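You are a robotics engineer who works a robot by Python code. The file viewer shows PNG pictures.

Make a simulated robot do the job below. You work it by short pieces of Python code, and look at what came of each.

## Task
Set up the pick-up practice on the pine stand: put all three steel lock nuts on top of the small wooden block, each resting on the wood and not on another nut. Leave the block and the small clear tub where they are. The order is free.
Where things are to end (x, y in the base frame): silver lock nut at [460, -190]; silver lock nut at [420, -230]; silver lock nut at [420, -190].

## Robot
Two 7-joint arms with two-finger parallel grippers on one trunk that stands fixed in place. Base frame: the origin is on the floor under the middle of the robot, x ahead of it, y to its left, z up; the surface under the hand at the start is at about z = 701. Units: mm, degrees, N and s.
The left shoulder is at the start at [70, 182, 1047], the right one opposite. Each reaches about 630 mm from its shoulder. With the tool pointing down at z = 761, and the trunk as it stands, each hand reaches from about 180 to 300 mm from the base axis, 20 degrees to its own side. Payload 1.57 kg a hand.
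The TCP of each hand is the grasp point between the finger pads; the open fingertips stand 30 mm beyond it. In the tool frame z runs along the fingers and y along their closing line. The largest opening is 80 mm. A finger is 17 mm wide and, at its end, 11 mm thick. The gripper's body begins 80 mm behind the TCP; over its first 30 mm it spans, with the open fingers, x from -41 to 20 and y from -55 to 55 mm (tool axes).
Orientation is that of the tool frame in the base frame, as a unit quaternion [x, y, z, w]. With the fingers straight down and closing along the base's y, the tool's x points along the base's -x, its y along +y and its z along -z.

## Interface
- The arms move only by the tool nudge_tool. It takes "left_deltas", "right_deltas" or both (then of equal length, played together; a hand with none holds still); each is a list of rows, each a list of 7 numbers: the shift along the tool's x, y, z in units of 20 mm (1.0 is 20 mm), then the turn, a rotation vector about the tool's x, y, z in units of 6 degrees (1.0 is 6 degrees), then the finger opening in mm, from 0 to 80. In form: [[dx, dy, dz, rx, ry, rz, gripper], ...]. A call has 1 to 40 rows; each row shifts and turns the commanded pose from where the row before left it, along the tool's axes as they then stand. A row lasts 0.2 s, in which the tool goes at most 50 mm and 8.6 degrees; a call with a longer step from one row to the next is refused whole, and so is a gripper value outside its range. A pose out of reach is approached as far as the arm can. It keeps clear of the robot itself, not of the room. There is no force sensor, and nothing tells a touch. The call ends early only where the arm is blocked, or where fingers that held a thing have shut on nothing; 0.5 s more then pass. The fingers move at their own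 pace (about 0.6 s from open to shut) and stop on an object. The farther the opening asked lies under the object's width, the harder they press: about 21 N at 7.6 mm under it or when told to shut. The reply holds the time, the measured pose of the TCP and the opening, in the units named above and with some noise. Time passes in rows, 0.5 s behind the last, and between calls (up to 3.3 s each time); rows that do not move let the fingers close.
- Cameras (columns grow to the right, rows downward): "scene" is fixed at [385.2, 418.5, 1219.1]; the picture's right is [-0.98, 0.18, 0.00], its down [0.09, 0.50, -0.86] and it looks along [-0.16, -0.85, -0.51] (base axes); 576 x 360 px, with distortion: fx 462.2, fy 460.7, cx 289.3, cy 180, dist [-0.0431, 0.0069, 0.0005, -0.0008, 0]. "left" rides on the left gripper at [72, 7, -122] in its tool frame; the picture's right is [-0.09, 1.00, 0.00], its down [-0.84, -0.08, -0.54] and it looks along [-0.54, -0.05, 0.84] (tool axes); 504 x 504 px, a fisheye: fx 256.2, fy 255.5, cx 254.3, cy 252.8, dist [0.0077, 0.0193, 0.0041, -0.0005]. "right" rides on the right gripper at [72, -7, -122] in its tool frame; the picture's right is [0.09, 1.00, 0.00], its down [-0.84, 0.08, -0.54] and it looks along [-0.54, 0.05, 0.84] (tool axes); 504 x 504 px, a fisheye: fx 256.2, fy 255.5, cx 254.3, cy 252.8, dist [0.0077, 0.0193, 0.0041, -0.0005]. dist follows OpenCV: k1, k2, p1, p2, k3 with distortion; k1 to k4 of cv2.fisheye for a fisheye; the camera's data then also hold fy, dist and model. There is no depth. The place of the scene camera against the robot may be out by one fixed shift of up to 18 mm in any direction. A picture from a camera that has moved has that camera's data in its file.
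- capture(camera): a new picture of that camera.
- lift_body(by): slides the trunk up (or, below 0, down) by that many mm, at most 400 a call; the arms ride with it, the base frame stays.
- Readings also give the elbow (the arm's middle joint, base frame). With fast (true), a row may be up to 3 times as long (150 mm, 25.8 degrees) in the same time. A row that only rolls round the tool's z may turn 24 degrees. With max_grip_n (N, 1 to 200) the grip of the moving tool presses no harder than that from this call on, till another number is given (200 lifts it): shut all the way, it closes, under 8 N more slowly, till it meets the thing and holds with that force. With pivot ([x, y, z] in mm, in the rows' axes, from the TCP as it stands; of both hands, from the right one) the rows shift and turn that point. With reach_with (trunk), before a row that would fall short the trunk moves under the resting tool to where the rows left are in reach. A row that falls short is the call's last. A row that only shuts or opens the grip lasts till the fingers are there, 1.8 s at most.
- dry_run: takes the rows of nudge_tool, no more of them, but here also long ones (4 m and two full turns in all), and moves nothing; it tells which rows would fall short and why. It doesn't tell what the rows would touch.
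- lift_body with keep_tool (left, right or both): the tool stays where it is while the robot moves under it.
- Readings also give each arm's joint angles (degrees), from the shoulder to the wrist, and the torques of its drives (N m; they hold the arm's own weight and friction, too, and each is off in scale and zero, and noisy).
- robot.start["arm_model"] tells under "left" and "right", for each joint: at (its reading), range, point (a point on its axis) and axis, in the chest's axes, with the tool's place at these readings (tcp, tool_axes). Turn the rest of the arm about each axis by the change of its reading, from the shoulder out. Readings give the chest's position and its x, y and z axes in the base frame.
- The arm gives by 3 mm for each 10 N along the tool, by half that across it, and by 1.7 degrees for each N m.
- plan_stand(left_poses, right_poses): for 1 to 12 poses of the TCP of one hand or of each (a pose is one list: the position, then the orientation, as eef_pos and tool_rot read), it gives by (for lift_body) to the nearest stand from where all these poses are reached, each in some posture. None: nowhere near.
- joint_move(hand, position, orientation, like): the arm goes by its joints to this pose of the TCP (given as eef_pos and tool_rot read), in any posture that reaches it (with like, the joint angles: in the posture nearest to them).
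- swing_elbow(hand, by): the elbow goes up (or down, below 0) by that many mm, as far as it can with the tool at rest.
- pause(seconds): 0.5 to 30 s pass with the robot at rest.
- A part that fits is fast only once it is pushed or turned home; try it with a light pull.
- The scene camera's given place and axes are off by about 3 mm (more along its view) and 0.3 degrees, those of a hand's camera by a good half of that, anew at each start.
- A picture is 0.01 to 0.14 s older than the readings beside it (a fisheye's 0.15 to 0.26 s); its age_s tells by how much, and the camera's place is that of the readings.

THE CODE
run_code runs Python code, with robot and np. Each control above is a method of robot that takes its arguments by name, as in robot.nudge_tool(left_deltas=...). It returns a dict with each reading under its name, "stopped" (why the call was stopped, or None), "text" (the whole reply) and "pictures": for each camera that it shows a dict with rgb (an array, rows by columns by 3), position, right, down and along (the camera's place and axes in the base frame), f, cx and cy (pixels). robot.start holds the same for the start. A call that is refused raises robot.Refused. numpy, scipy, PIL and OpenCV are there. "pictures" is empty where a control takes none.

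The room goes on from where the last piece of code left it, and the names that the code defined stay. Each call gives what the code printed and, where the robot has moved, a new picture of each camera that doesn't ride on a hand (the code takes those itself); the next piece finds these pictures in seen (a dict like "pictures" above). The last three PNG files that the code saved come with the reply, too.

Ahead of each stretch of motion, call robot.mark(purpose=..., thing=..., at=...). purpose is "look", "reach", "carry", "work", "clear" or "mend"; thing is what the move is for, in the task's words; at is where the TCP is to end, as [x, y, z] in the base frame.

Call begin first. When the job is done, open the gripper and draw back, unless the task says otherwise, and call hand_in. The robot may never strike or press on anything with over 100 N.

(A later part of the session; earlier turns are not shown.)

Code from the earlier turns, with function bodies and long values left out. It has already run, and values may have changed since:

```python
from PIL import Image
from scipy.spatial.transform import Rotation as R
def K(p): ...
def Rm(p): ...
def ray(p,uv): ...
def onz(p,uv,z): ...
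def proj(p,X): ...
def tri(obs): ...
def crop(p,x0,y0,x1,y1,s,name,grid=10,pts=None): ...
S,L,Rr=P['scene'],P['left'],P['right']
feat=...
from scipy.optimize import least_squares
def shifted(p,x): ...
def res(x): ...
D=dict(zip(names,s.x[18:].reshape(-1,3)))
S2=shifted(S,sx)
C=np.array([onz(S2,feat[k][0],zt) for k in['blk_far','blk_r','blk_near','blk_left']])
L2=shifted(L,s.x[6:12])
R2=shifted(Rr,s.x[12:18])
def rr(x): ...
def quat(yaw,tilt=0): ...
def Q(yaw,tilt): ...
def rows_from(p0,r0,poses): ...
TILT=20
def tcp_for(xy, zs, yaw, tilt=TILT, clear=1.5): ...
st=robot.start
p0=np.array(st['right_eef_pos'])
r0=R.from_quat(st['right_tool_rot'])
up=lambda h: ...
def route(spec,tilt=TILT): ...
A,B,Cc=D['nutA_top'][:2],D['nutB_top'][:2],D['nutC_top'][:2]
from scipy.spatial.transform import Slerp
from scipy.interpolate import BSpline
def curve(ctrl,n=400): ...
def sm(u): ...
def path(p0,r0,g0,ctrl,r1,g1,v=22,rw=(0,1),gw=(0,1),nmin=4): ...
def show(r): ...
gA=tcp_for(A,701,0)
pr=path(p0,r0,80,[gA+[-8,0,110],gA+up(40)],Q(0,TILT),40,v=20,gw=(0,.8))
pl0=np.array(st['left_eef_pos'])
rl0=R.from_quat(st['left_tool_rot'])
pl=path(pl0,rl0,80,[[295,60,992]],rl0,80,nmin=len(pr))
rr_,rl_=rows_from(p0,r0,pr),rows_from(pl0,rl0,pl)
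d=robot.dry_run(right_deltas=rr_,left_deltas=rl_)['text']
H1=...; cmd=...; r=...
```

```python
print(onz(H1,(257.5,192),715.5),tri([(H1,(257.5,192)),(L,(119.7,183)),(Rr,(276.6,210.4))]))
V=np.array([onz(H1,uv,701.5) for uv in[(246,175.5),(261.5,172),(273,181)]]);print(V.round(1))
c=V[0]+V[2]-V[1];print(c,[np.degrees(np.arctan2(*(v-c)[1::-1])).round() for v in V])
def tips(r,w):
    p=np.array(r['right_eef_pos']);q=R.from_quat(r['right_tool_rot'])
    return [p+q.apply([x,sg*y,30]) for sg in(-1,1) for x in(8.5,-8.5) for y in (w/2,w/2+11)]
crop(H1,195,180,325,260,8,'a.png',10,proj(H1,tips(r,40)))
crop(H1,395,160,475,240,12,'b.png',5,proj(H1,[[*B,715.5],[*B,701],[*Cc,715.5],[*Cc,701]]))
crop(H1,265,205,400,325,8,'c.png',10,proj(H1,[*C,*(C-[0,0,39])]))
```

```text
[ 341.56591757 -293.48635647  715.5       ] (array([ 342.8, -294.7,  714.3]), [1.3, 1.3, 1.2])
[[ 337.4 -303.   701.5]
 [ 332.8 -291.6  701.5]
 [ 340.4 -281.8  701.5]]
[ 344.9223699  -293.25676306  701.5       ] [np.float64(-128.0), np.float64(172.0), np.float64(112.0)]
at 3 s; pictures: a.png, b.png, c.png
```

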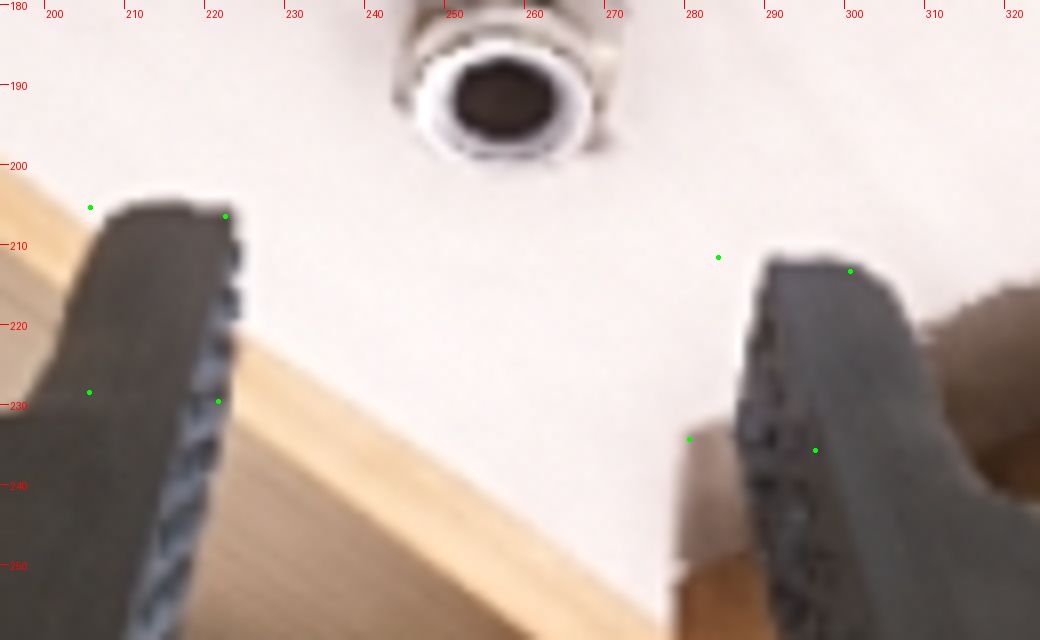

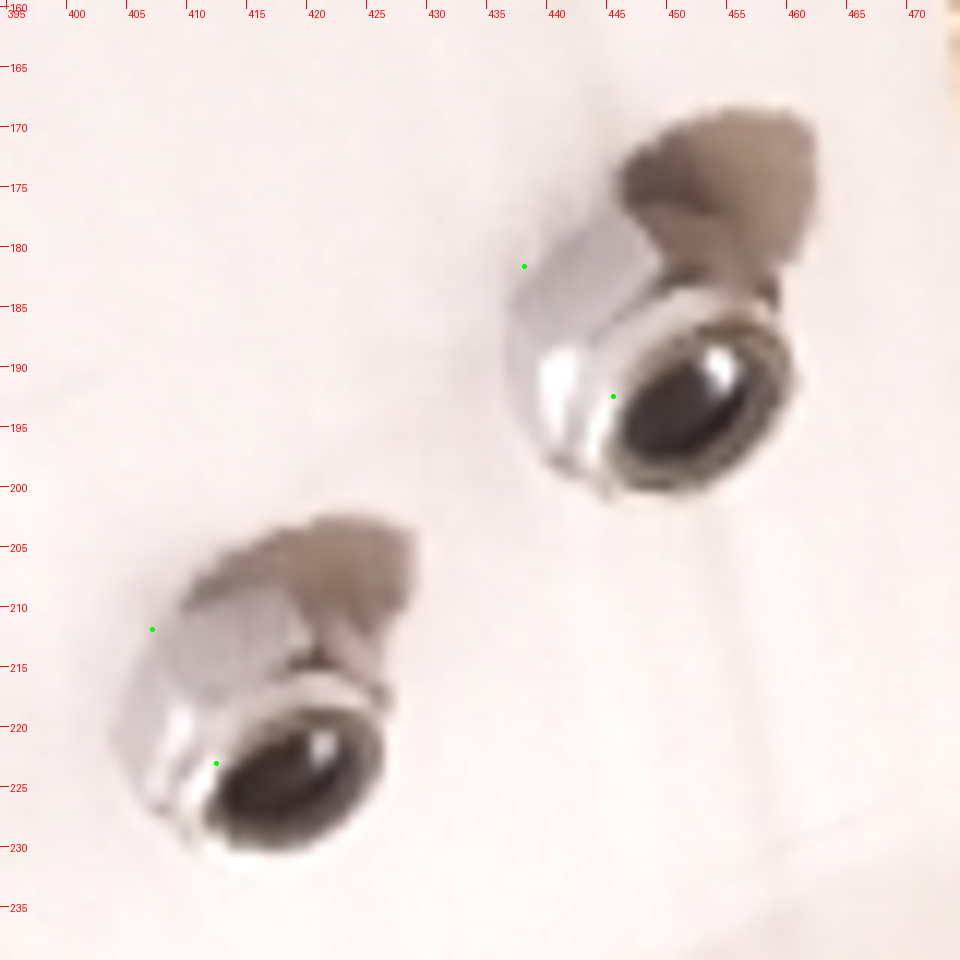

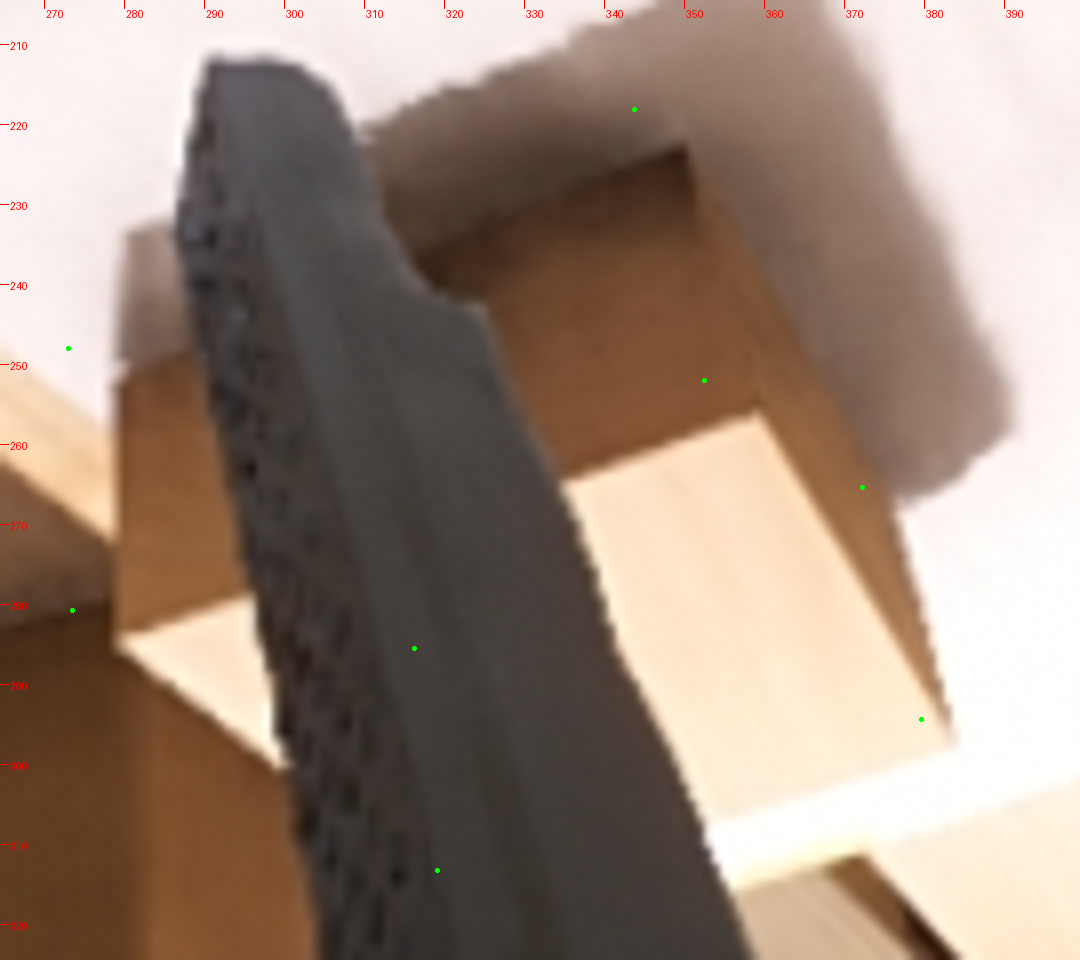

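```python
def camfix(p,x):
    # error in the camera's own frame
    q=dict(p);M=Rm(p);q['position']=np.array(p['position'])+M@x[:3]
    M=M@R.from_rotvec(np.radians(x[3:6])).as_matrix();q['right'],q['down'],q['along']=M.T;return q
views={'S':('scene',S),'L':('left',L),'R':('right',Rr),'H1':('right',H1)}
obs=[]
for k,t in feat.items():
    for vn,uv in zip('SLR',t):
        if uv: obs.append((k,vn,uv))
obs+=[('nutA_top','H1',(257.5,192)),('nutB_top','H1',(419,224.5)),('nutC_top','H1',(452.7,193.3)),
('blk_far','H1',(278.8,285)),('blk_r','H1',(359.3,255.7)),('blk_near','H1',(384,297.5)),('blk_r_bot','H1',(350.3,222)),('blk_near_bot','H1',(376.5,268.5)),
('blk_far_bot','H1',(278.7,252.3)),('blk_far_bot','R',(286.5,252.7)),
('scr','H1',(309.5,119.5)),('scr','R',(299,175.5)),('scr','L',(128.6,147.7)),('scr','S',(278,224.8)),
('T','H1',(405,50)),('T','R',(336,142.5)),('T','L',(146.5,108.3)),('T','S',(315,236.5))]
# fingertip inner corners in the tool frame: (opening, side, uv)
tipobs=[(40,-1,(223.7,205.2)),(40,1,(290.3,211.5)),(80.1,-1,(193,203)),(80.1,1,(320.3,215))]
qH=R.from_quat(r['right_tool_rot']);pH=np.array(r['right_eef_pos'])
TC=dict(H1);TC['position']=qH.inv().apply(H1['position']-pH);TC['right'],TC['down'],TC['along']=qH.inv().apply(Rm(H1).T)
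print(TC['position'],TC['along'])
def bundle():
    nm=sorted({o[0] for o in obs if sum(p[0]==o[0] for p in obs)>1})
    X0=np.array([tri([(views[v][1],uv) for k,v,uv in obs if k==n])[0] for n in nm])
    hv=[v for v in views if views[v][0]=='right'];no=20+6*len(hv)
    def cams(x):
        cs={}
        for v,(c,p) in views.items():
            if c=='scene': cs[v]=shifted(p,x[:6])
            elif c=='left': cs[v]=camfix(p,x[6:12])
            else: i=20+6*hv.index(v);cs[v]=camfix(camfix(p,x[12:18]),x[i:i+6])
        return cs
    def f(x):
        cs=cams(x);d=dict(zip(nm,x[no:].reshape(-1,3)));r=[]
        for k,v,uv in obs:
            if k in d: r+=list((proj(cs[v],d[k])[0]-uv)/.6)
        tc=camfix(TC,x[12:18])
        for w,sg,uv in tipobs: r+=list((proj(tc,[8.5,sg*(w/2+x[18]),30])[0]-uv)/1.2)
        r+=list(x[:3]/10)+list(x[3:6]/.3)+list(x[6:9]/2)+list(x[9:12]/.25)+list(x[12:15]/2)+list(x[15:18]/.25)+[x[18]/2,x[19]/5]
        r+=list((x[20:no].reshape(-1,6)/[.6,.6,.6,.15,.15,.15]).ravel())
        for k in['dot','blk_r_bot','blk_near_bot','blk_far_bot','scr','T']: r.append((d[k][2]-701-x[19])/.3)
        for k in['blk_far','blk_r','blk_near']: r+=list((d[k]-d[k+'_bot'])[:2]/.3)
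        r+=[(d['blk_far'][2]-d['blk_r'][2])/.3,(d['blk_near'][2]-d['blk_r'][2])/.3,(d['nutA_top'][2]-d['nutB_top'][2])/.5,(d['nutC_top'][2]-d['nutB_top'][2])/.5]
        return np.array(r)
    s=least_squares(f,np.r_[np.zeros(no),X0.ravel()],loss='soft_l1')
    print(s.cost,s.x[:18].round(2).reshape(3,6),s.x[18:20],s.x[20:no].round(2).reshape(-1,6))
    d=dict(zip(nm,s.x[no:].reshape(-1,3)))
    for k in d: print(k,d[k].round(1))
    return s.x,d,cams(s.x)
bx,D,cs=bundle()
Hc=camfix(H1,bx[12:18])
V=np.array([onz(Hc,uv,701.5+bx[19]) for uv in[(246,175.5),(261.5,172),(273,181)]]);print(V.round(1),V[0]+V[2]-V[1])
```

```text
[  73.00104747   -5.58629548 -122.31541346] [-0.54027333  0.05013685  0.83999466]
11.604964210361263 [[ 6.26 -8.77 -9.64  0.12 -0.16 -0.06]
 [-0.65 -0.21 -3.5   0.09 -0.1  -0.19]
 [-2.3  -0.09  3.96  0.04  0.03 -0.02]] [0.99096059 5.1813048 ] [[ 0.28  0.06 -0.1  -0.04  0.2  -0.  ]
 [-0.19 -0.16  0.26  0.07 -0.09  0.02]]
T [ 227.2 -222.6  706.2]
blk_far [ 423.2 -268.   743.6]
blk_far_bot [ 423.2 -267.9  706.2]
blk_near [ 440.4 -149.1  743.5]
blk_near_bot [ 440.4 -149.1  706.1]
blk_r [ 371.8 -211.1  743.5]
blk_r_bot [ 371.8 -211.1  706.2]
dot [ 353.7 -287.5  706.2]
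knot [ 163.2 -439.5  698.7]
nutA_top [ 340.7 -296.4  717.8]
nutB_top [ 352.8 -151.   717.9]
nutC_top [ 312.5 -138.9  717.9]
scr [ 285.4 -268.9  706.2]
[[ 335.1 -305.   706.7]
 [ 330.7 -294.1  706.7]
 [ 337.9 -284.8  706.7]] [ 342.23502547 -295.69619669  706.6813048 ]
at 3 s; pictures: none, as the robot has not moved
```

```python
Sb=robot.capture(camera='scene')['pictures']['scene']
Sf=shifted(Sb,bx[:6])
def tipsL(p,q,w):
    return [np.array(p)+R.from_quat(q).apply([x,sg*y,30]) for sg in(-1,1) for x in(8.5,-8.5) for y in (w/2+1,w/2+11)]
crop(Sb,225,170,285,230,15,'a.png',5,proj(Sf,tips(r,42)))
crop(Sb,290,165,370,255,11,'b.png',5,proj(Sf,tipsL(r['left_eef_pos'],r['left_tool_rot'],80)))
crop(S,245,120,305,190,13,'c.png',5,proj(Sf,tipsL(st['left_eef_pos'],st['left_tool_rot'],80)))
```

```text
at 3 s; pictures: a.png, b.png, c.png
```

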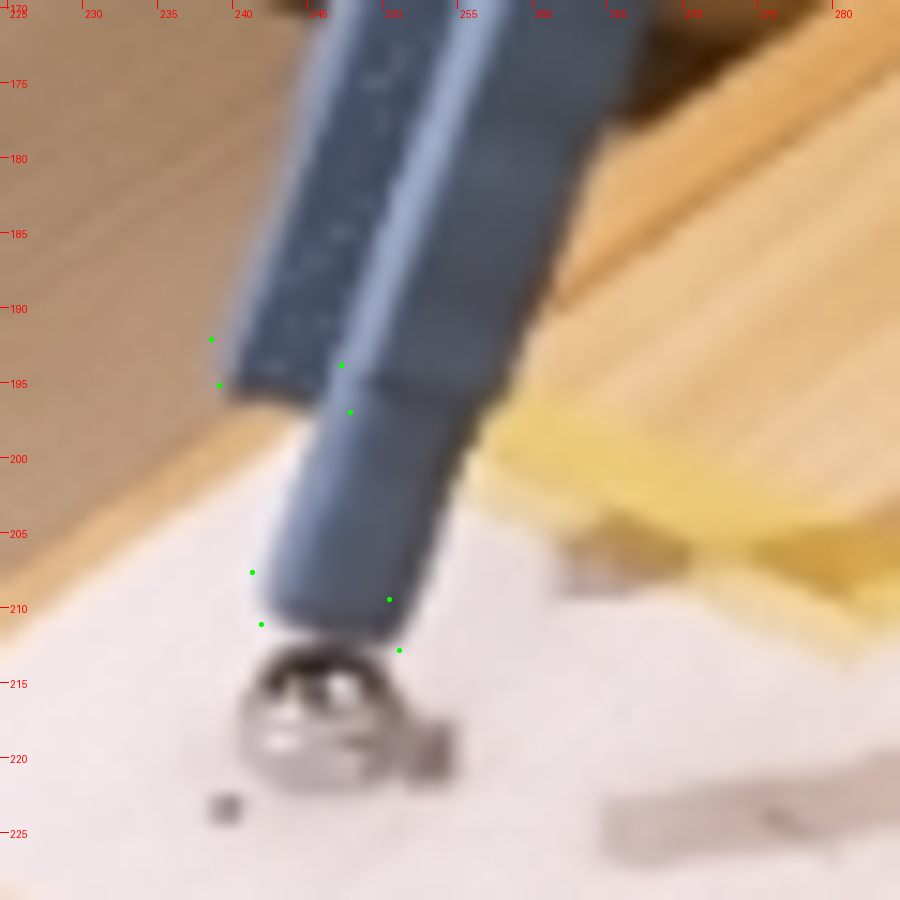

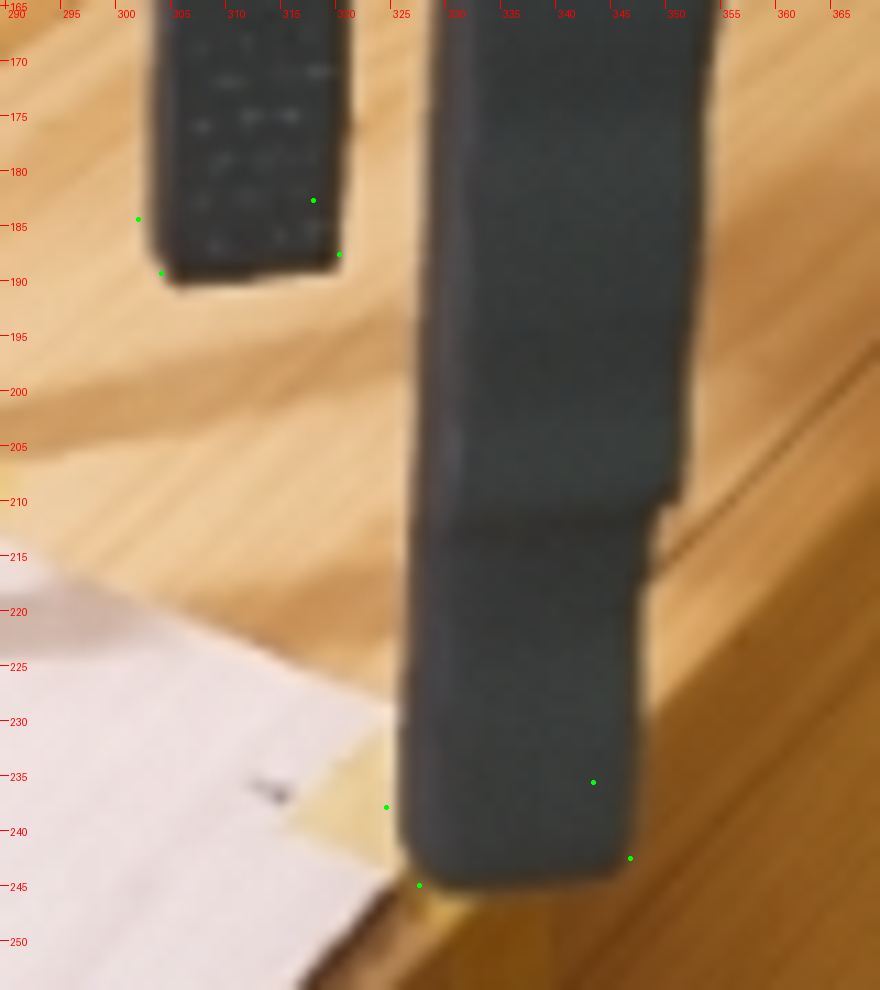

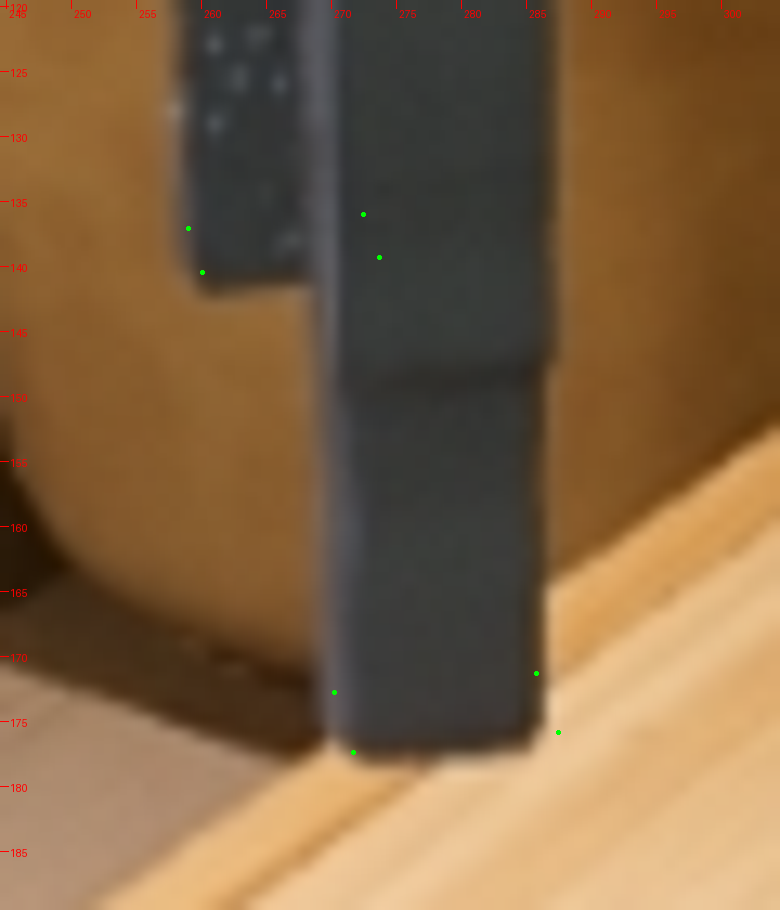

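```python
ZS,ZB=706.0,743.6
def go(poses,**kw):
    global cmd,r
    rows=rows_from(cmd[0],cmd[1],poses)
    d=robot.dry_run(right_deltas=rows)['text']
    if 'every row' not in d: print(d);raise RuntimeError('short')
    r=robot.nudge_tool(right_deltas=rows,**kw);cmd=poses[-1];show(r);print('cmd',cmd[0].round(1),len(rows))
    if r['stopped']: raise RuntimeError(r['text'])
def look(pt,name='a.png',h=50,pts=None):
    p=robot.capture(camera='right')['pictures']['right'];pc=camfix(p,bx[12:18])
    u,v=proj(pc,pt)[0].astype(int);crop(p,u-h,v-h,u+h,v+h,500//h,name,10 if h>40 else 5,None if pts is None else proj(pc,pts));return p,pc
A=np.array([341.0,-296.2]);yA=-8
gA=tcp_for(A,ZS,yA,clear=1.2)
robot.mark(purpose='reach',thing='silver lock nut',at=[float(x) for x in gA.round()])
ps=path(*cmd,[gA+up(18),gA],Q(yA,TILT),40,v=9,rw=(0,.7))
go(ps+[(gA,Q(yA,TILT),0)])
H2,H2c=look([*A,712],pts=[[*A,718]])
Sx=robot.capture(camera='scene')['pictures']['scene'];crop(Sx,220,185,280,235,15,'b.png',5)
```

```text
None 5.1 [330.4, -293.3, 739.2] [0.067, 0.983, -0.011, 0.172] 18.3 [-57.4, 108.6, 17.5, 123.0, 48.6, -42.5, 76.6] [144.3, -384.1, 1069.6] [4.18, 1.36, 2.45, 0.57, -0.11, 0.05, -0.07] [2.2, -0.3, 1048.6]
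cmd [ 331.9 -294.9  738.3] 5
at 5 s; pictures: scene, a.png, b.png
```

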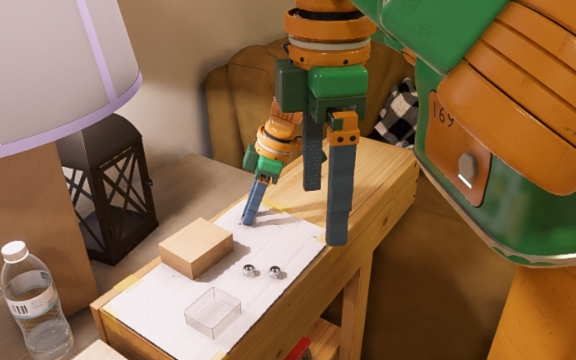

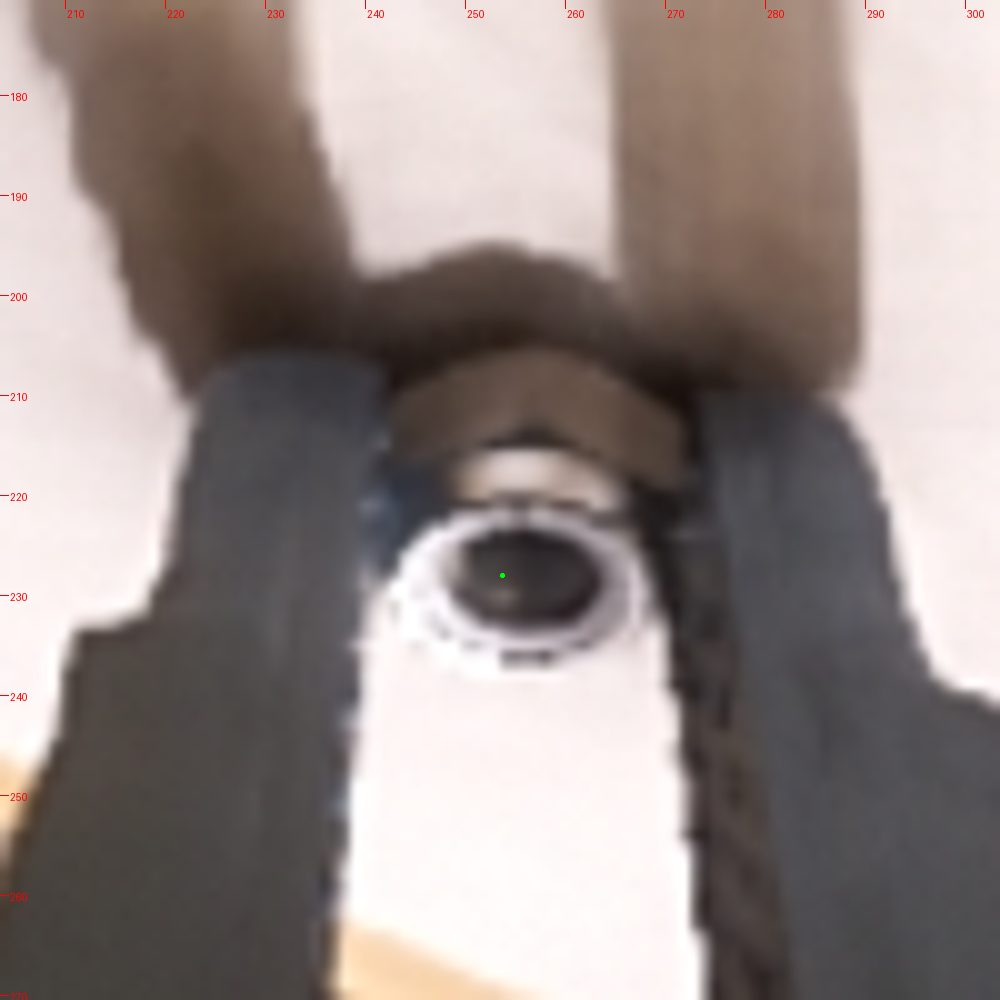

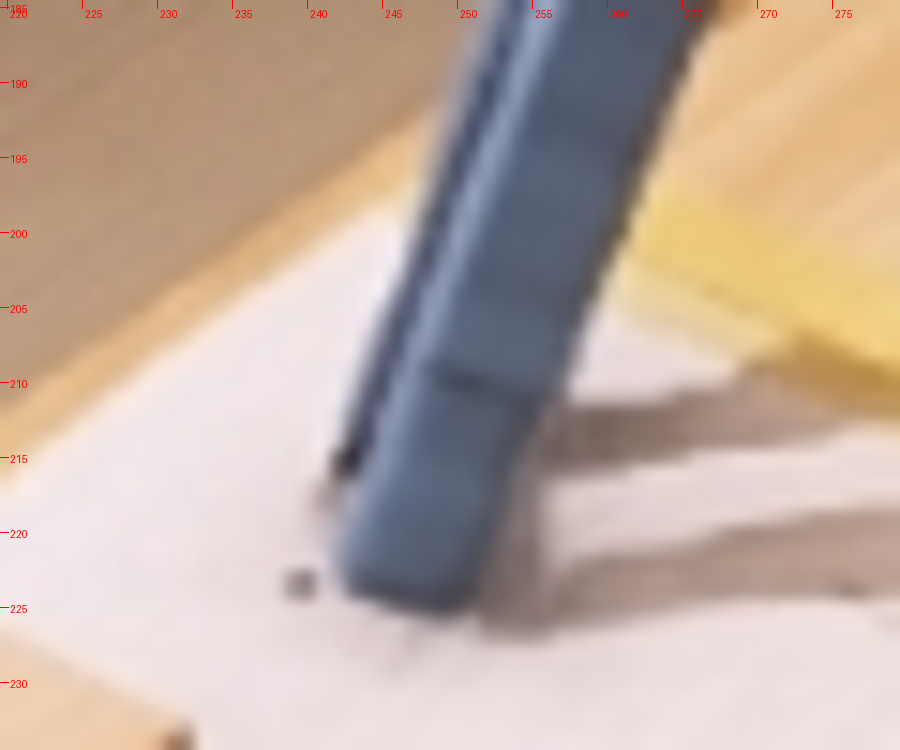

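```python
def sync(n=3):
    global cmd
    rs=[robot.capture(camera='right') for _ in range(n)]
    if 'right_eef_pos' in rs[0]:
        p=np.mean([x['right_eef_pos'] for x in rs+[r]],0)
    else:
        p=np.mean([x['pictures']['right']['position']-cmd[1].apply([72,-7,-122]) for x in rs]+[r['right_eef_pos']],0)
    print('sync',(p-cmd[0]).round(1));cmd=(p,cmd[1],cmd[2])
sync()
nA=onz(H2c,(256,228.5),718);print(nA)
off=cmd[1].inv().apply(nA-cmd[0]);print(off)
def place_pose(t,yaw): return np.array([*t,718+ZB-ZS+0.2])-Q(yaw,TILT).apply(off)
pA=place_pose((420,-230),yA)
robot.mark(purpose='carry',thing='silver lock nut',at=[float(x) for x in pA.round()])
ps=path(*cmd,[cmd[0]+up(68),pA+up(32),pA],Q(yA,TILT),0,v=15)
print(np.array([p[0] for p in ps]).round())
go(ps)
H3,H3c=look([420,-230,750],h=100,pts=[[420,-230,755.6],D['blk_far'],D['blk_r'],D['blk_near']])
Sx=robot.capture(camera='scene')['pictures']['scene'];crop(Sx,150,195,250,285,10,'b.png',5)
```

```text
sync [-1.9  2.   1.6]
[ 341.40183281 -294.80555673  718.        ]
[-3.36031756 -0.28460996 24.48833663]
[[ 330. -293.  743.]
 [ 330. -293.  752.]
 [ 332. -291.  766.]
 [ 336. -288.  782.]
 [ 344. -281.  797.]
 [ 358. -270.  807.]
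 [ 374. -257.  809.]
 [ 388. -245.  807.]
 [ 400. -235.  800.]
 [ 407. -230.  790.]
 [ 409. -228.  781.]
 [ 409. -228.  778.]]
None 8.0 [409.3, -230.4, 777.4] [0.067, 0.983, -0.011, 0.172] 18.3 [-60.6, 137.3, 28.9, 110.1, 72.8, -39.1, 79.9] [225.5, -324.5, 1113.6] [5.37, 1.04, 2.78, -1.0, -0.05, 0.09, -0.04] [1.8, -1.1, 1045.7]
cmd [ 408.6 -228.1  777.7] 12
at 8 s; pictures: scene, a.png, b.png
```

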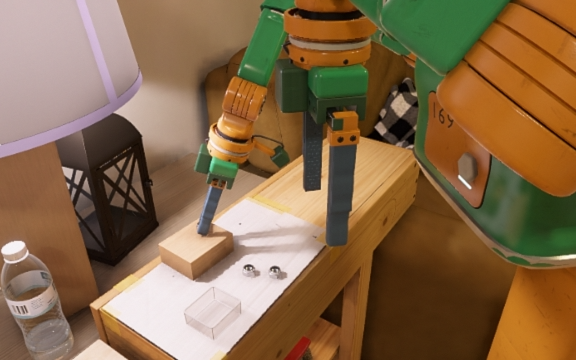

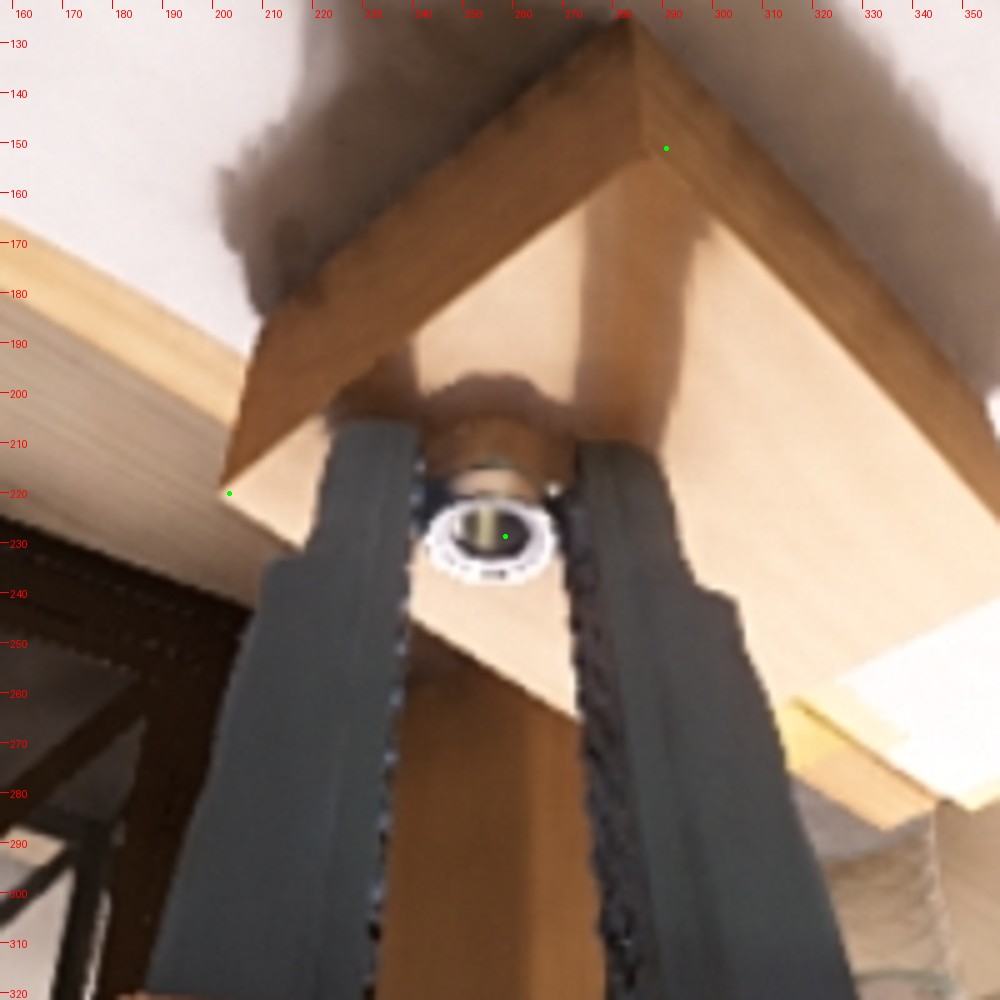

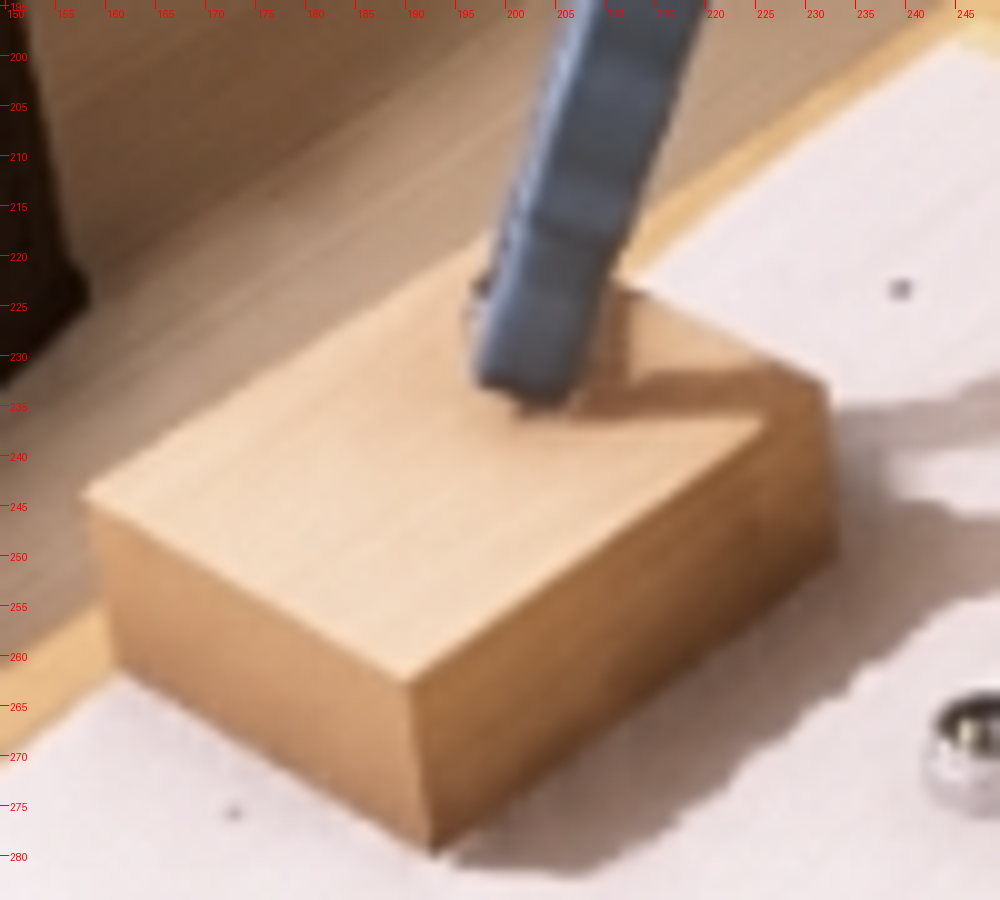

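```python
cmd=(cmd[0]+np.array([1.9,-2,-1.6]),cmd[1],cmd[2])
B,Cc=D['nutB_top'][:2],D['nutC_top'][:2]
for n,nm in((B,'a.png'),(Cc,'b.png')):
    u,v=proj(H3c,[*n,712])[0].astype(int);crop(H3,u-28,v-28,u+28,v+28,16,nm,5,proj(H3c,[[*n,718],[*n,706]]))
def hexyaw(c,uvs):
    V=np.array([onz(c,uv,706.5) for uv in uvs]);d=np.diff(V,axis=0)
    return ((np.degrees(np.arctan2(d[:,1],d[:,0]))+30)%60-30).round(),np.linalg.norm(d,axis=1).round(1)
print(hexyaw(Hc,[(403.5,221),(408,211),(417,208)]),hexyaw(Hc,[(438,196),(436.5,185),(446,176.5),(455,177.5)]))
```

```text
(array([10.,  6.]), array([13. ,  9.1])) (array([-19., -22., -21.]), array([14. , 11.2, 10.1]))
at 8 s; pictures: a.png, b.png
```

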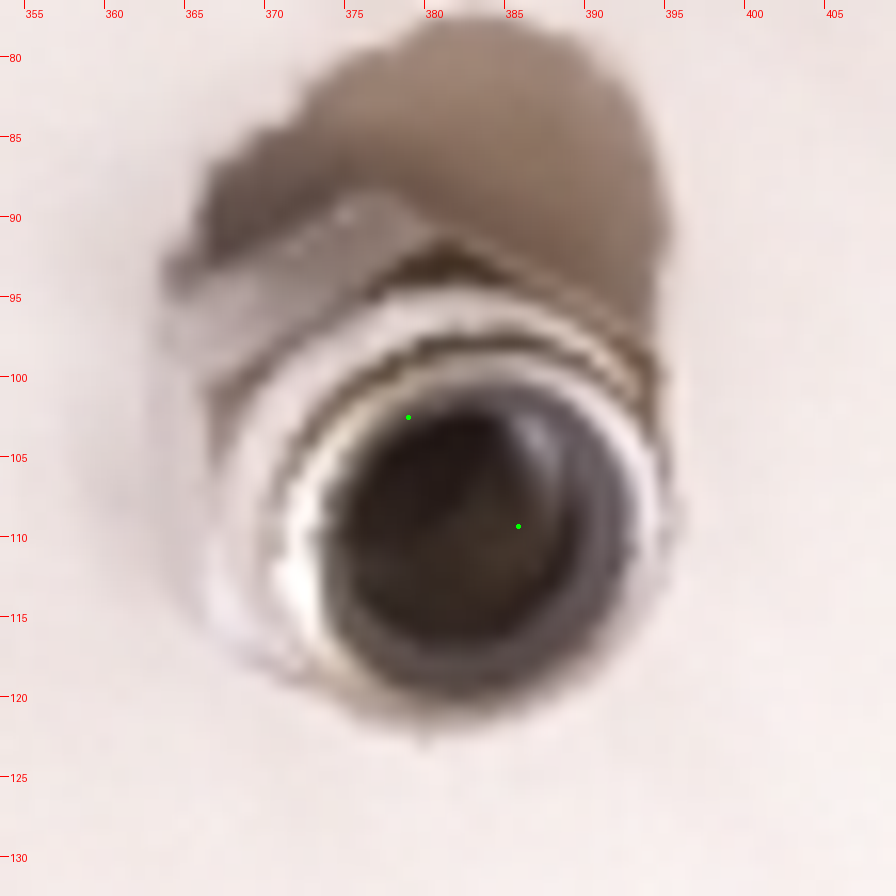

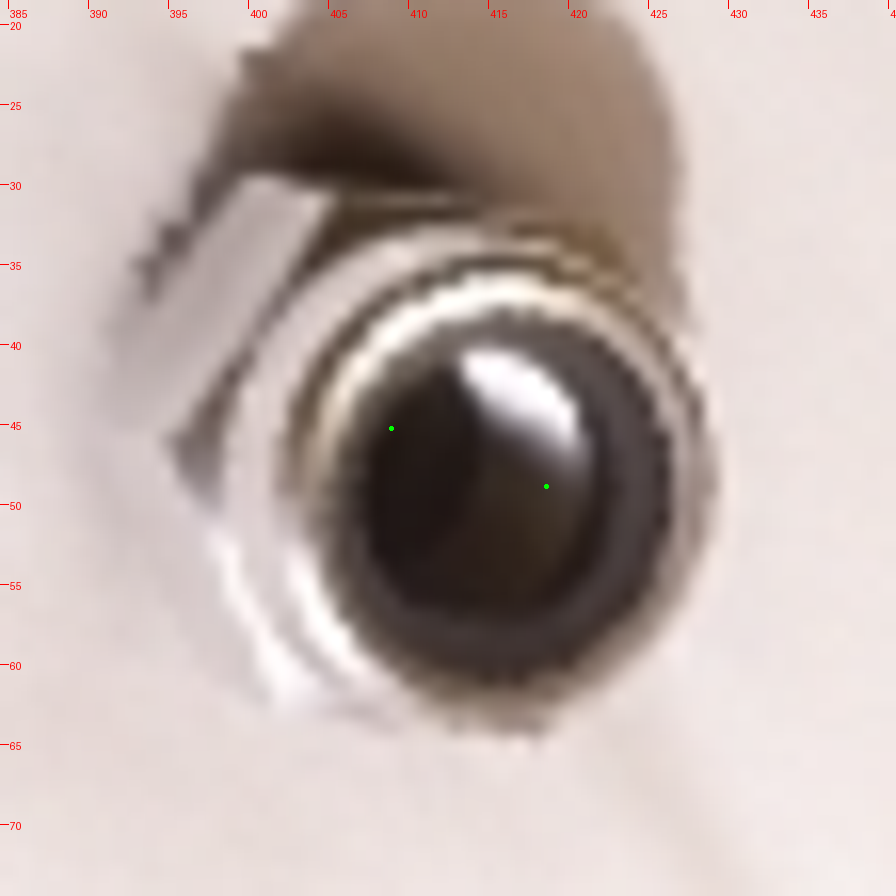

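```python
views['H3']=('right',H3)
obs+=[('nutB_top','H3',(383.2,110)),('nutC_top','H3',(416,49.5)),('blk_far','H3',(201.3,220)),('blk_r','H3',(286.5,152)),('blk_r_bot','H3',(283.5,125)),('blk_far_bot','H3',(210,185.5))]
bx,D,cs=bundle()
print(hexyaw(H3c,[(366,101),(381.3,91),(394.5,98.5)]),hexyaw(H3c,[(402,62.5),(394.5,46),(405.3,30.5),(422,32)]))
B,Cc=D['nutB_top'][:2],D['nutC_top'][:2]
ps=[(cmd[0]+up(25),cmd[1],34)]
for n,yn,t,yt in[(B,6,(460,-190),6),(Cc,38,(420,-190),40)]:
    g=tcp_for(n,ZS,yn,clear=1.2);pl=place_pose(t,yt)
    ps+=[(g+up(60),Q(yn,20),36),(g,Q(yn,20),36),(g+up(60),Q(yn,20),20),(pl+up(30),Q(yt,20),20),(pl,Q(yt,20),20),(pl+up(30),Q(yt,20),32)]
print(robot.dry_run(right_deltas=rows_from(cmd[0],cmd[1],ps))['text'])
```

```text
16.038049706505113 [[ 6.6  -9.51 -9.07  0.12 -0.19 -0.13]
 [-1.17 -0.09 -3.63  0.06 -0.17 -0.13]
 [-2.04  0.04  3.09  0.04 -0.06 -0.06]] [1.14879855 5.36682541] [[ 0.23  0.03 -0.05 -0.02  0.12  0.01]
 [-0.77 -0.15  0.49  0.08 -0.19  0.04]
 [ 0.43 -0.   -0.23 -0.01  0.04 -0.05]]
T [ 227.  -223.3  706.4]
blk_far [ 422.8 -269.   743.8]
blk_far_bot [ 422.7 -268.9  706.3]
blk_near [ 440.4 -150.2  743.7]
blk_near_bot [ 440.4 -150.3  706.3]
blk_r [ 371.8 -212.3  743.8]
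blk_r_bot [ 371.9 -212.2  706.4]
dot [ 353.6 -288.4  706.3]
knot [ 162.7 -440.5  698.6]
nutA_top [ 340.6 -297.3  718. ]
nutB_top [ 352.8 -151.9  718.1]
nutC_top [ 312.5 -139.7  718.1]
scr [ 285.2 -269.7  706.4]
(array([12., 10.]), array([12.1, 10.9])) (array([-23., -26., -22.]), array([11.5, 11.6, 10.9]))
right hand would fall short: row 3 (row 3: joint 1, 2 at its end (1 is at the shoulder); short by 16.0 mm and 0.0 degrees; another posture of the arm reaches the last pose; with reach_with the robot looks for a place from which the rows are in reach)
at 8 s; pictures: scene
```

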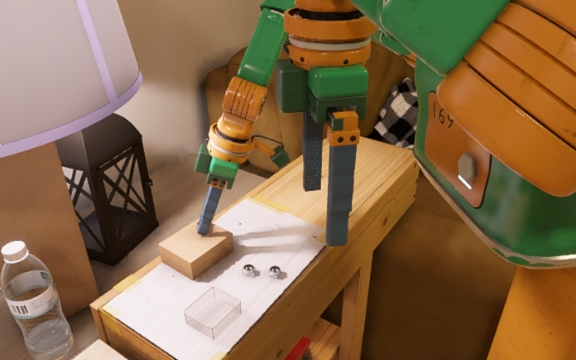

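```python
am=st['arm_model']['right'];q0=np.array(am['at']);rng=np.array(am['range'])
def fk(q):
    Rt=np.eye(3);t=np.zeros(3);pts=[]
    for i in range(7):
        a=np.array(am['axis'][i]);p=np.array(am['point'][i]);pts.append(Rt@p+t)
        Ri=R.from_rotvec(a/np.linalg.norm(a)*np.radians(q[i]-q0[i])).as_matrix()
        t=Rt@(p-Ri@p)+t;Rt=Rt@Ri
    return Rt@np.array(am['tcp'])+t,Rt@np.array(am['tool_axes']).T,np.array(pts)
qn=np.array(r['right_joint angles']);ch=np.array(r['chest position']);CA=np.array(r['chest axes']).T
e=np.array(r['right_eef_pos'])-(CA@fk(qn)[0]+ch);print(e)
def ik(p,rot,dz,qi):
    def f(q):
        t,M,_=fk(q);m=np.minimum(q-rng[:,0],rng[:,1]-q)
        return np.r_[CA@t+ch+e+up(dz)-p,200*(rot.inv()*R.from_matrix(CA@M)).as_rotvec(),.002*np.maximum(0,25-m)**2,.002*(q-qi)]
    s=least_squares(f,qi);q=s.x;return q,np.minimum(q-rng[:,0],rng[:,1]-q).min(),np.linalg.norm(s.fun[:6])
keys=[]
for nm,n,yn,t,yt in[('B',B,10,(460,-190),10),('C',Cc,37,(420,-190),40)]:
    g=tcp_for(n,ZS,yn,clear=1.2);pl=place_pose(t,yt)
    keys+=[(nm,g,Q(yn,20)),(nm+'up',g+up(45),Q(yn,20)),(nm+'pl',pl,Q(yt,20)),(nm+'plup',pl+up(30),Q(yt,20))]
for dz in(0,-30,-50,-70):
    print(dz)
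    for nm,p,ro in keys:
        q,m,er=ik(p,ro,dz,qn);print('  ',nm,q.round(),round(m,1),round(er,1))
```

```text
[ 2.52952643 -2.39042231 -0.09795803]
0
   B [-70. 147.  29. 127.  42. -42. 105.] -3.6 0.1
   Bup [-61. 141.  34. 132.  56. -46.  93.] 5.4 0.0
   Bpl [-66. 146.  34.  96.  90. -33.  49.] -0.3 0.1
   Bplup [-62. 143.  37.  98.  94. -39.  46.] 4.1 0.0
   C [-66. 142.  22. 134.  30. -34.  86.] -0.4 0.1
   Cup [-55. 135.  25. 140.  51. -37.  68.] 4.3 0.0
   Cpl [-60. 138.  25. 102. 109. -25.  -0.] 5.9 0.0
   Cplup [-55. 135.  29. 104. 110. -32.  -1.] 11.1 0.0
-30
   B [-63. 143.  32. 131.  51. -45.  97.] 2.5 0.0
   Bup [-55. 137.  38. 134.  66. -50.  85.] 9.6 0.0
   Bpl [-62. 143.  37.  98.  94. -39.  46.] 4.1 0.0
   Bplup [-58. 140.  41.  99.  97. -45.  42.] 7.0 0.0
   C [-59. 137.  24. 138.  44. -35.  74.] 6.0 0.0
   Cup [-49. 129.  30. 142.  66. -42.  56.] 1.8 0.0
   Cpl [-55. 135.  29. 104. 110. -32.  -1.] 11.1 0.0
   Cplup [-51. 131.  33. 105. 111. -40.  -2.] 15.2 0.0
-50
   B [-60. 140.  35. 133.  58. -47.  91.] 6.4 0.0
   Bup [-52. 134.  41. 135.  73. -53.  79.] 8.8 0.0
   Bpl [-59. 141.  40.  99.  96. -43.  43.] 6.2 0.0
   Bplup [-56. 139.  44.  99.  99. -50.  40.] 8.5 0.0
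   C [-54. 134.  26. 140.  53. -38.  66.] 3.7 0.0
   Cup [-45. 126.  33. 143.  75. -46.  49.] 1.0 0.0
   Cpl [-52. 132.  31. 105. 110. -38.  -2.] 13.9 0.0
   Cplup [-49. 130.  36. 105. 112. -46.  -2.] 17.3 0.0
-70
   B [-56. 137.  37. 134.  65. -49.  86.] 9.8 0.0
   Bup [-49. 132.  45. 135.  79. -57.  75.] 8.6 0.0
   Bpl [-57. 139.  42.  99.  98. -48.  41.] 7.8 0.0
   Bplup [-55. 137.  47.  99. 101. -54.  38.] 9.6 0.0
   C [-50. 130.  29. 142.  63. -41.  58.] 2.1 0.0
   Cup [-41. 124.  37. 143.  83. -49.  44.] 0.8 0.0
   Cpl [-50. 131.  34. 106. 111. -43.  -2.] 16.4 0.0
   Cplup [-47. 128.  39. 105. 113. -51.  -2.] 18.8 0.0
at 8 s; pictures: none, as the robot has not moved
```

```python
ZS,ZB=706.2,743.7
yB=10;gB=tcp_for(B,ZS,yB,clear=1.0)
robot.mark(purpose='clear',thing='silver lock nut',at=[float(x) for x in cmd[0].round()])
go([(cmd[0],cmd[1],36)])
robot.mark(purpose='reach',thing='silver lock nut',at=[float(x) for x in gB.round()])
ps=path(*cmd,[cmd[0]+up(38),gB+up(80),gB+up(70)],Q(yB,TILT),36,v=17,rw=(.2,1))
print(np.array([p[0] for p in ps]).round())
go(ps)
z0=r['right_eef_pos']
r=robot.lift_body(by=-40);show(r);print(r['text'])
cmd=(cmd[0]-up(40),cmd[1],cmd[2]);print(cmd[0])
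H4,H4c=look([*B,712],h=40,pts=[[*B,718]])
Image.fromarray(H4['rgb']).resize((1008,1008),Image.LANCZOS).save('b.png')
```

```text
None 8.5 [409.4, -230.8, 777.1] [0.068, 0.983, -0.01, 0.171] 36.3 [-60.7, 137.3, 28.9, 109.9, 73.0, -39.0, 79.6] [225.5, -324.5, 1113.6] [5.73, 0.59, 2.62, -0.64, -0.12, 0.03, -0.01] [1.9, -1.1, 1045.7]
cmd [ 410.5 -230.1  776.1] 1
[[ 410. -230.  782.]
 [ 408. -227.  795.]
 [ 398. -216.  809.]
 [ 384. -199.  815.]
 [ 368. -182.  817.]
 [ 355. -166.  816.]
 [ 346. -156.  812.]
 [ 344. -154.  808.]]
None 10.4 [341.3, -152.8, 809.1] [-0.085, 0.981, 0.016, 0.175] 36.3 [-52.9, 140.3, 33.3, 134.8, 63.4, -45.8, 89.3] [221.7, -313.7, 1141.2] [5.28, 0.1, 2.26, -0.57, -0.06, 0.05, -0.04] [1.6, -1.0, 1045.7]
cmd [ 343.8 -153.5  808.3] 8
None 11.5 [342.3, -151.8, 769.0] [-0.084, 0.981, 0.016, 0.175] 36.3 [-53.2, 139.8, 33.3, 134.7, 63.3, -45.8, 88.9] [222.8, -313.1, 1095.2] [4.45, 0.96, 2.32, -0.54, -0.19, 0.07, 0.01] [1.7, -0.5, 1008.5]
time: 11.5
left_eef_pos: [294.3, 62.1, 953.0]
left_tool_rot: [-0.001, 1.0, 0.001, -0.001]
left_gripper_width: 80.1
left_joint angles: [120.0, 25.1, -84.0, 103.5, -58.7, 100.9, -97.0]
left_joint torques: [4.25, 0.59, 2.36, -1.29, -0.06, -0.09, -0.01]
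left_elbow: [248.4, 257.0, 1114.1]
right_eef_pos: [342.3, -151.8, 769.0]
right_tool_rot: [-0.084, 0.981, 0.016, 0.175]
right_gripper_width: 36.3
right_joint angles: [-53.2, 139.8, 33.3, 134.7, 63.3, -45.8, 88.9]
right_joint torques: [4.45, 0.96, 2.32, -0.54, -0.19, 0.07, 0.01]
right_elbow: [222.8, -313.1, 1095.2]
trunk travel left (down, up): [-645.0, 295.0]
chest position: [1.7, -0.5, 1008.5]
chest axes: [[1.0, 0.0, -0.0021], [0.0, 1.0, 0.0005], [0.0021, -0.0005, 1.0]]
[ 343.78327663 -153.52734075  768.29794984]
at 12 s; pictures: scene, a.png, b.png
```

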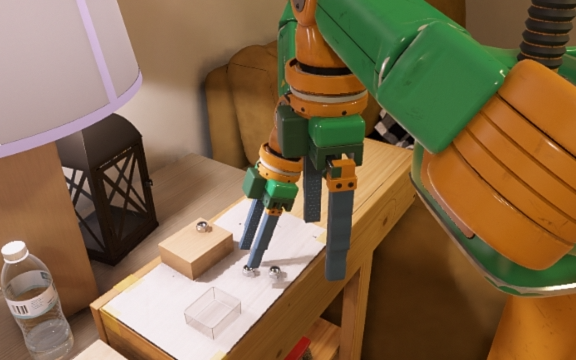

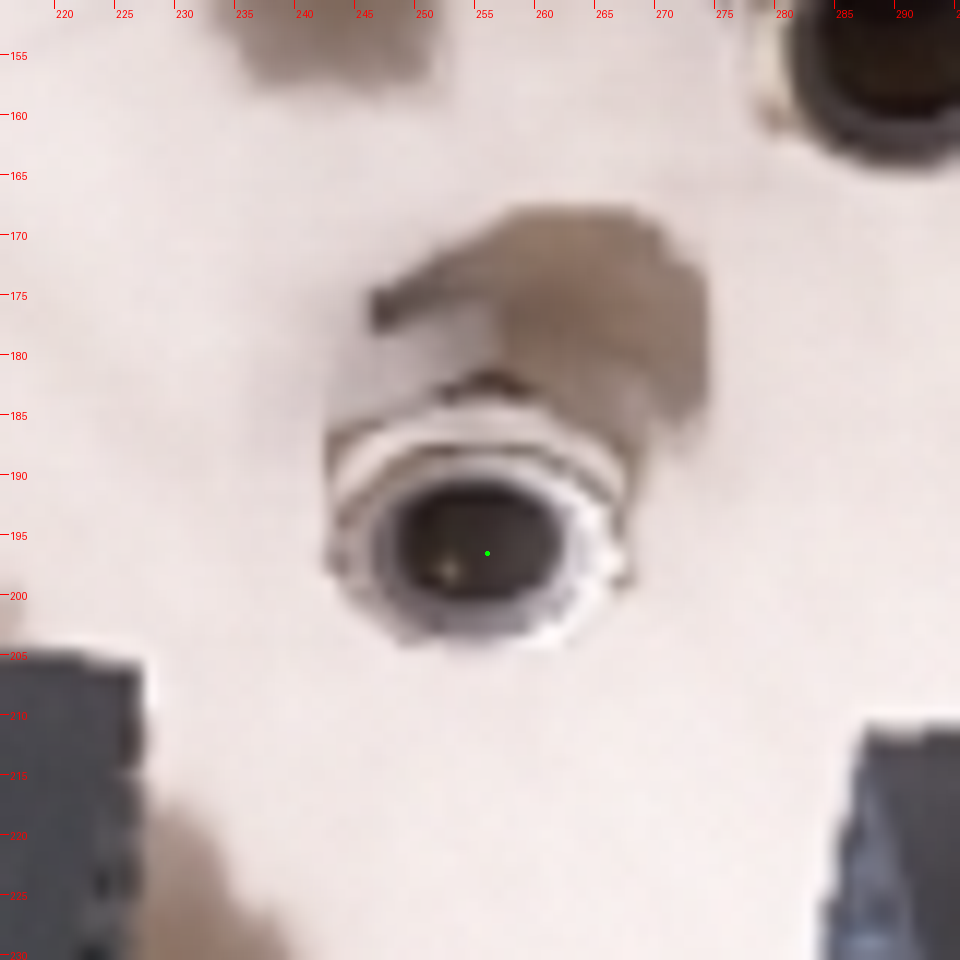

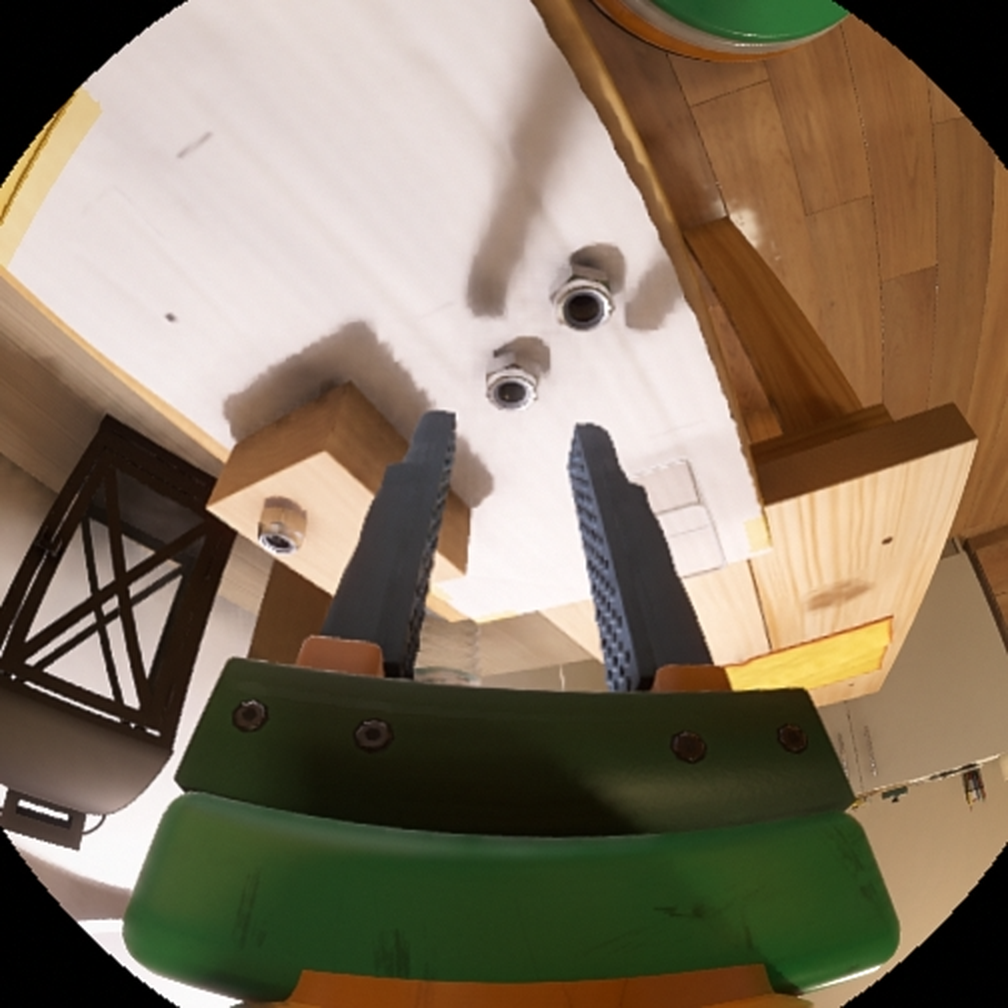

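```python
cmd=(cmd[0]+np.array([-1.4,1.2,0.7]),cmd[1],cmd[2])
nB=onz(H4c,(255.3,196.5),718);print(nB,onz(H4c,(139.5,270),755.6),onz(H4c,(291.3,155),718))
gB=tcp_for(nB[:2],ZS,yB,clear=1.6)
robot.mark(purpose='reach',thing='silver lock nut',at=[float(x) for x in gB.round()])
go(path(*cmd,[gB+up(12),gB],Q(yB,TILT),36,v=9)+[(gB,Q(yB,TILT),0)])
H5,H5c=look([*B,712],h=50,pts=[[*B,718]])
```

```text
[ 352.7940786  -152.53297666  718.        ] [ 417.98111066 -230.16584477  755.6       ] [ 312.98423265 -140.13364331  718.        ]
None 13.2 [343.6, -154.6, 737.6] [-0.084, 0.981, 0.017, 0.174] 18.2 [-61.8, 140.3, 33.0, 131.8, 53.5, -45.6, 93.9] [236.5, -312.1, 1073.4] [4.97, 0.32, 2.38, 0.06, -0.1, -0.04, -0.01] [1.9, -0.5, 1008.5]
cmd [ 343.6 -154.2  738.9] 5
at 13 s; pictures: scene, a.png
```

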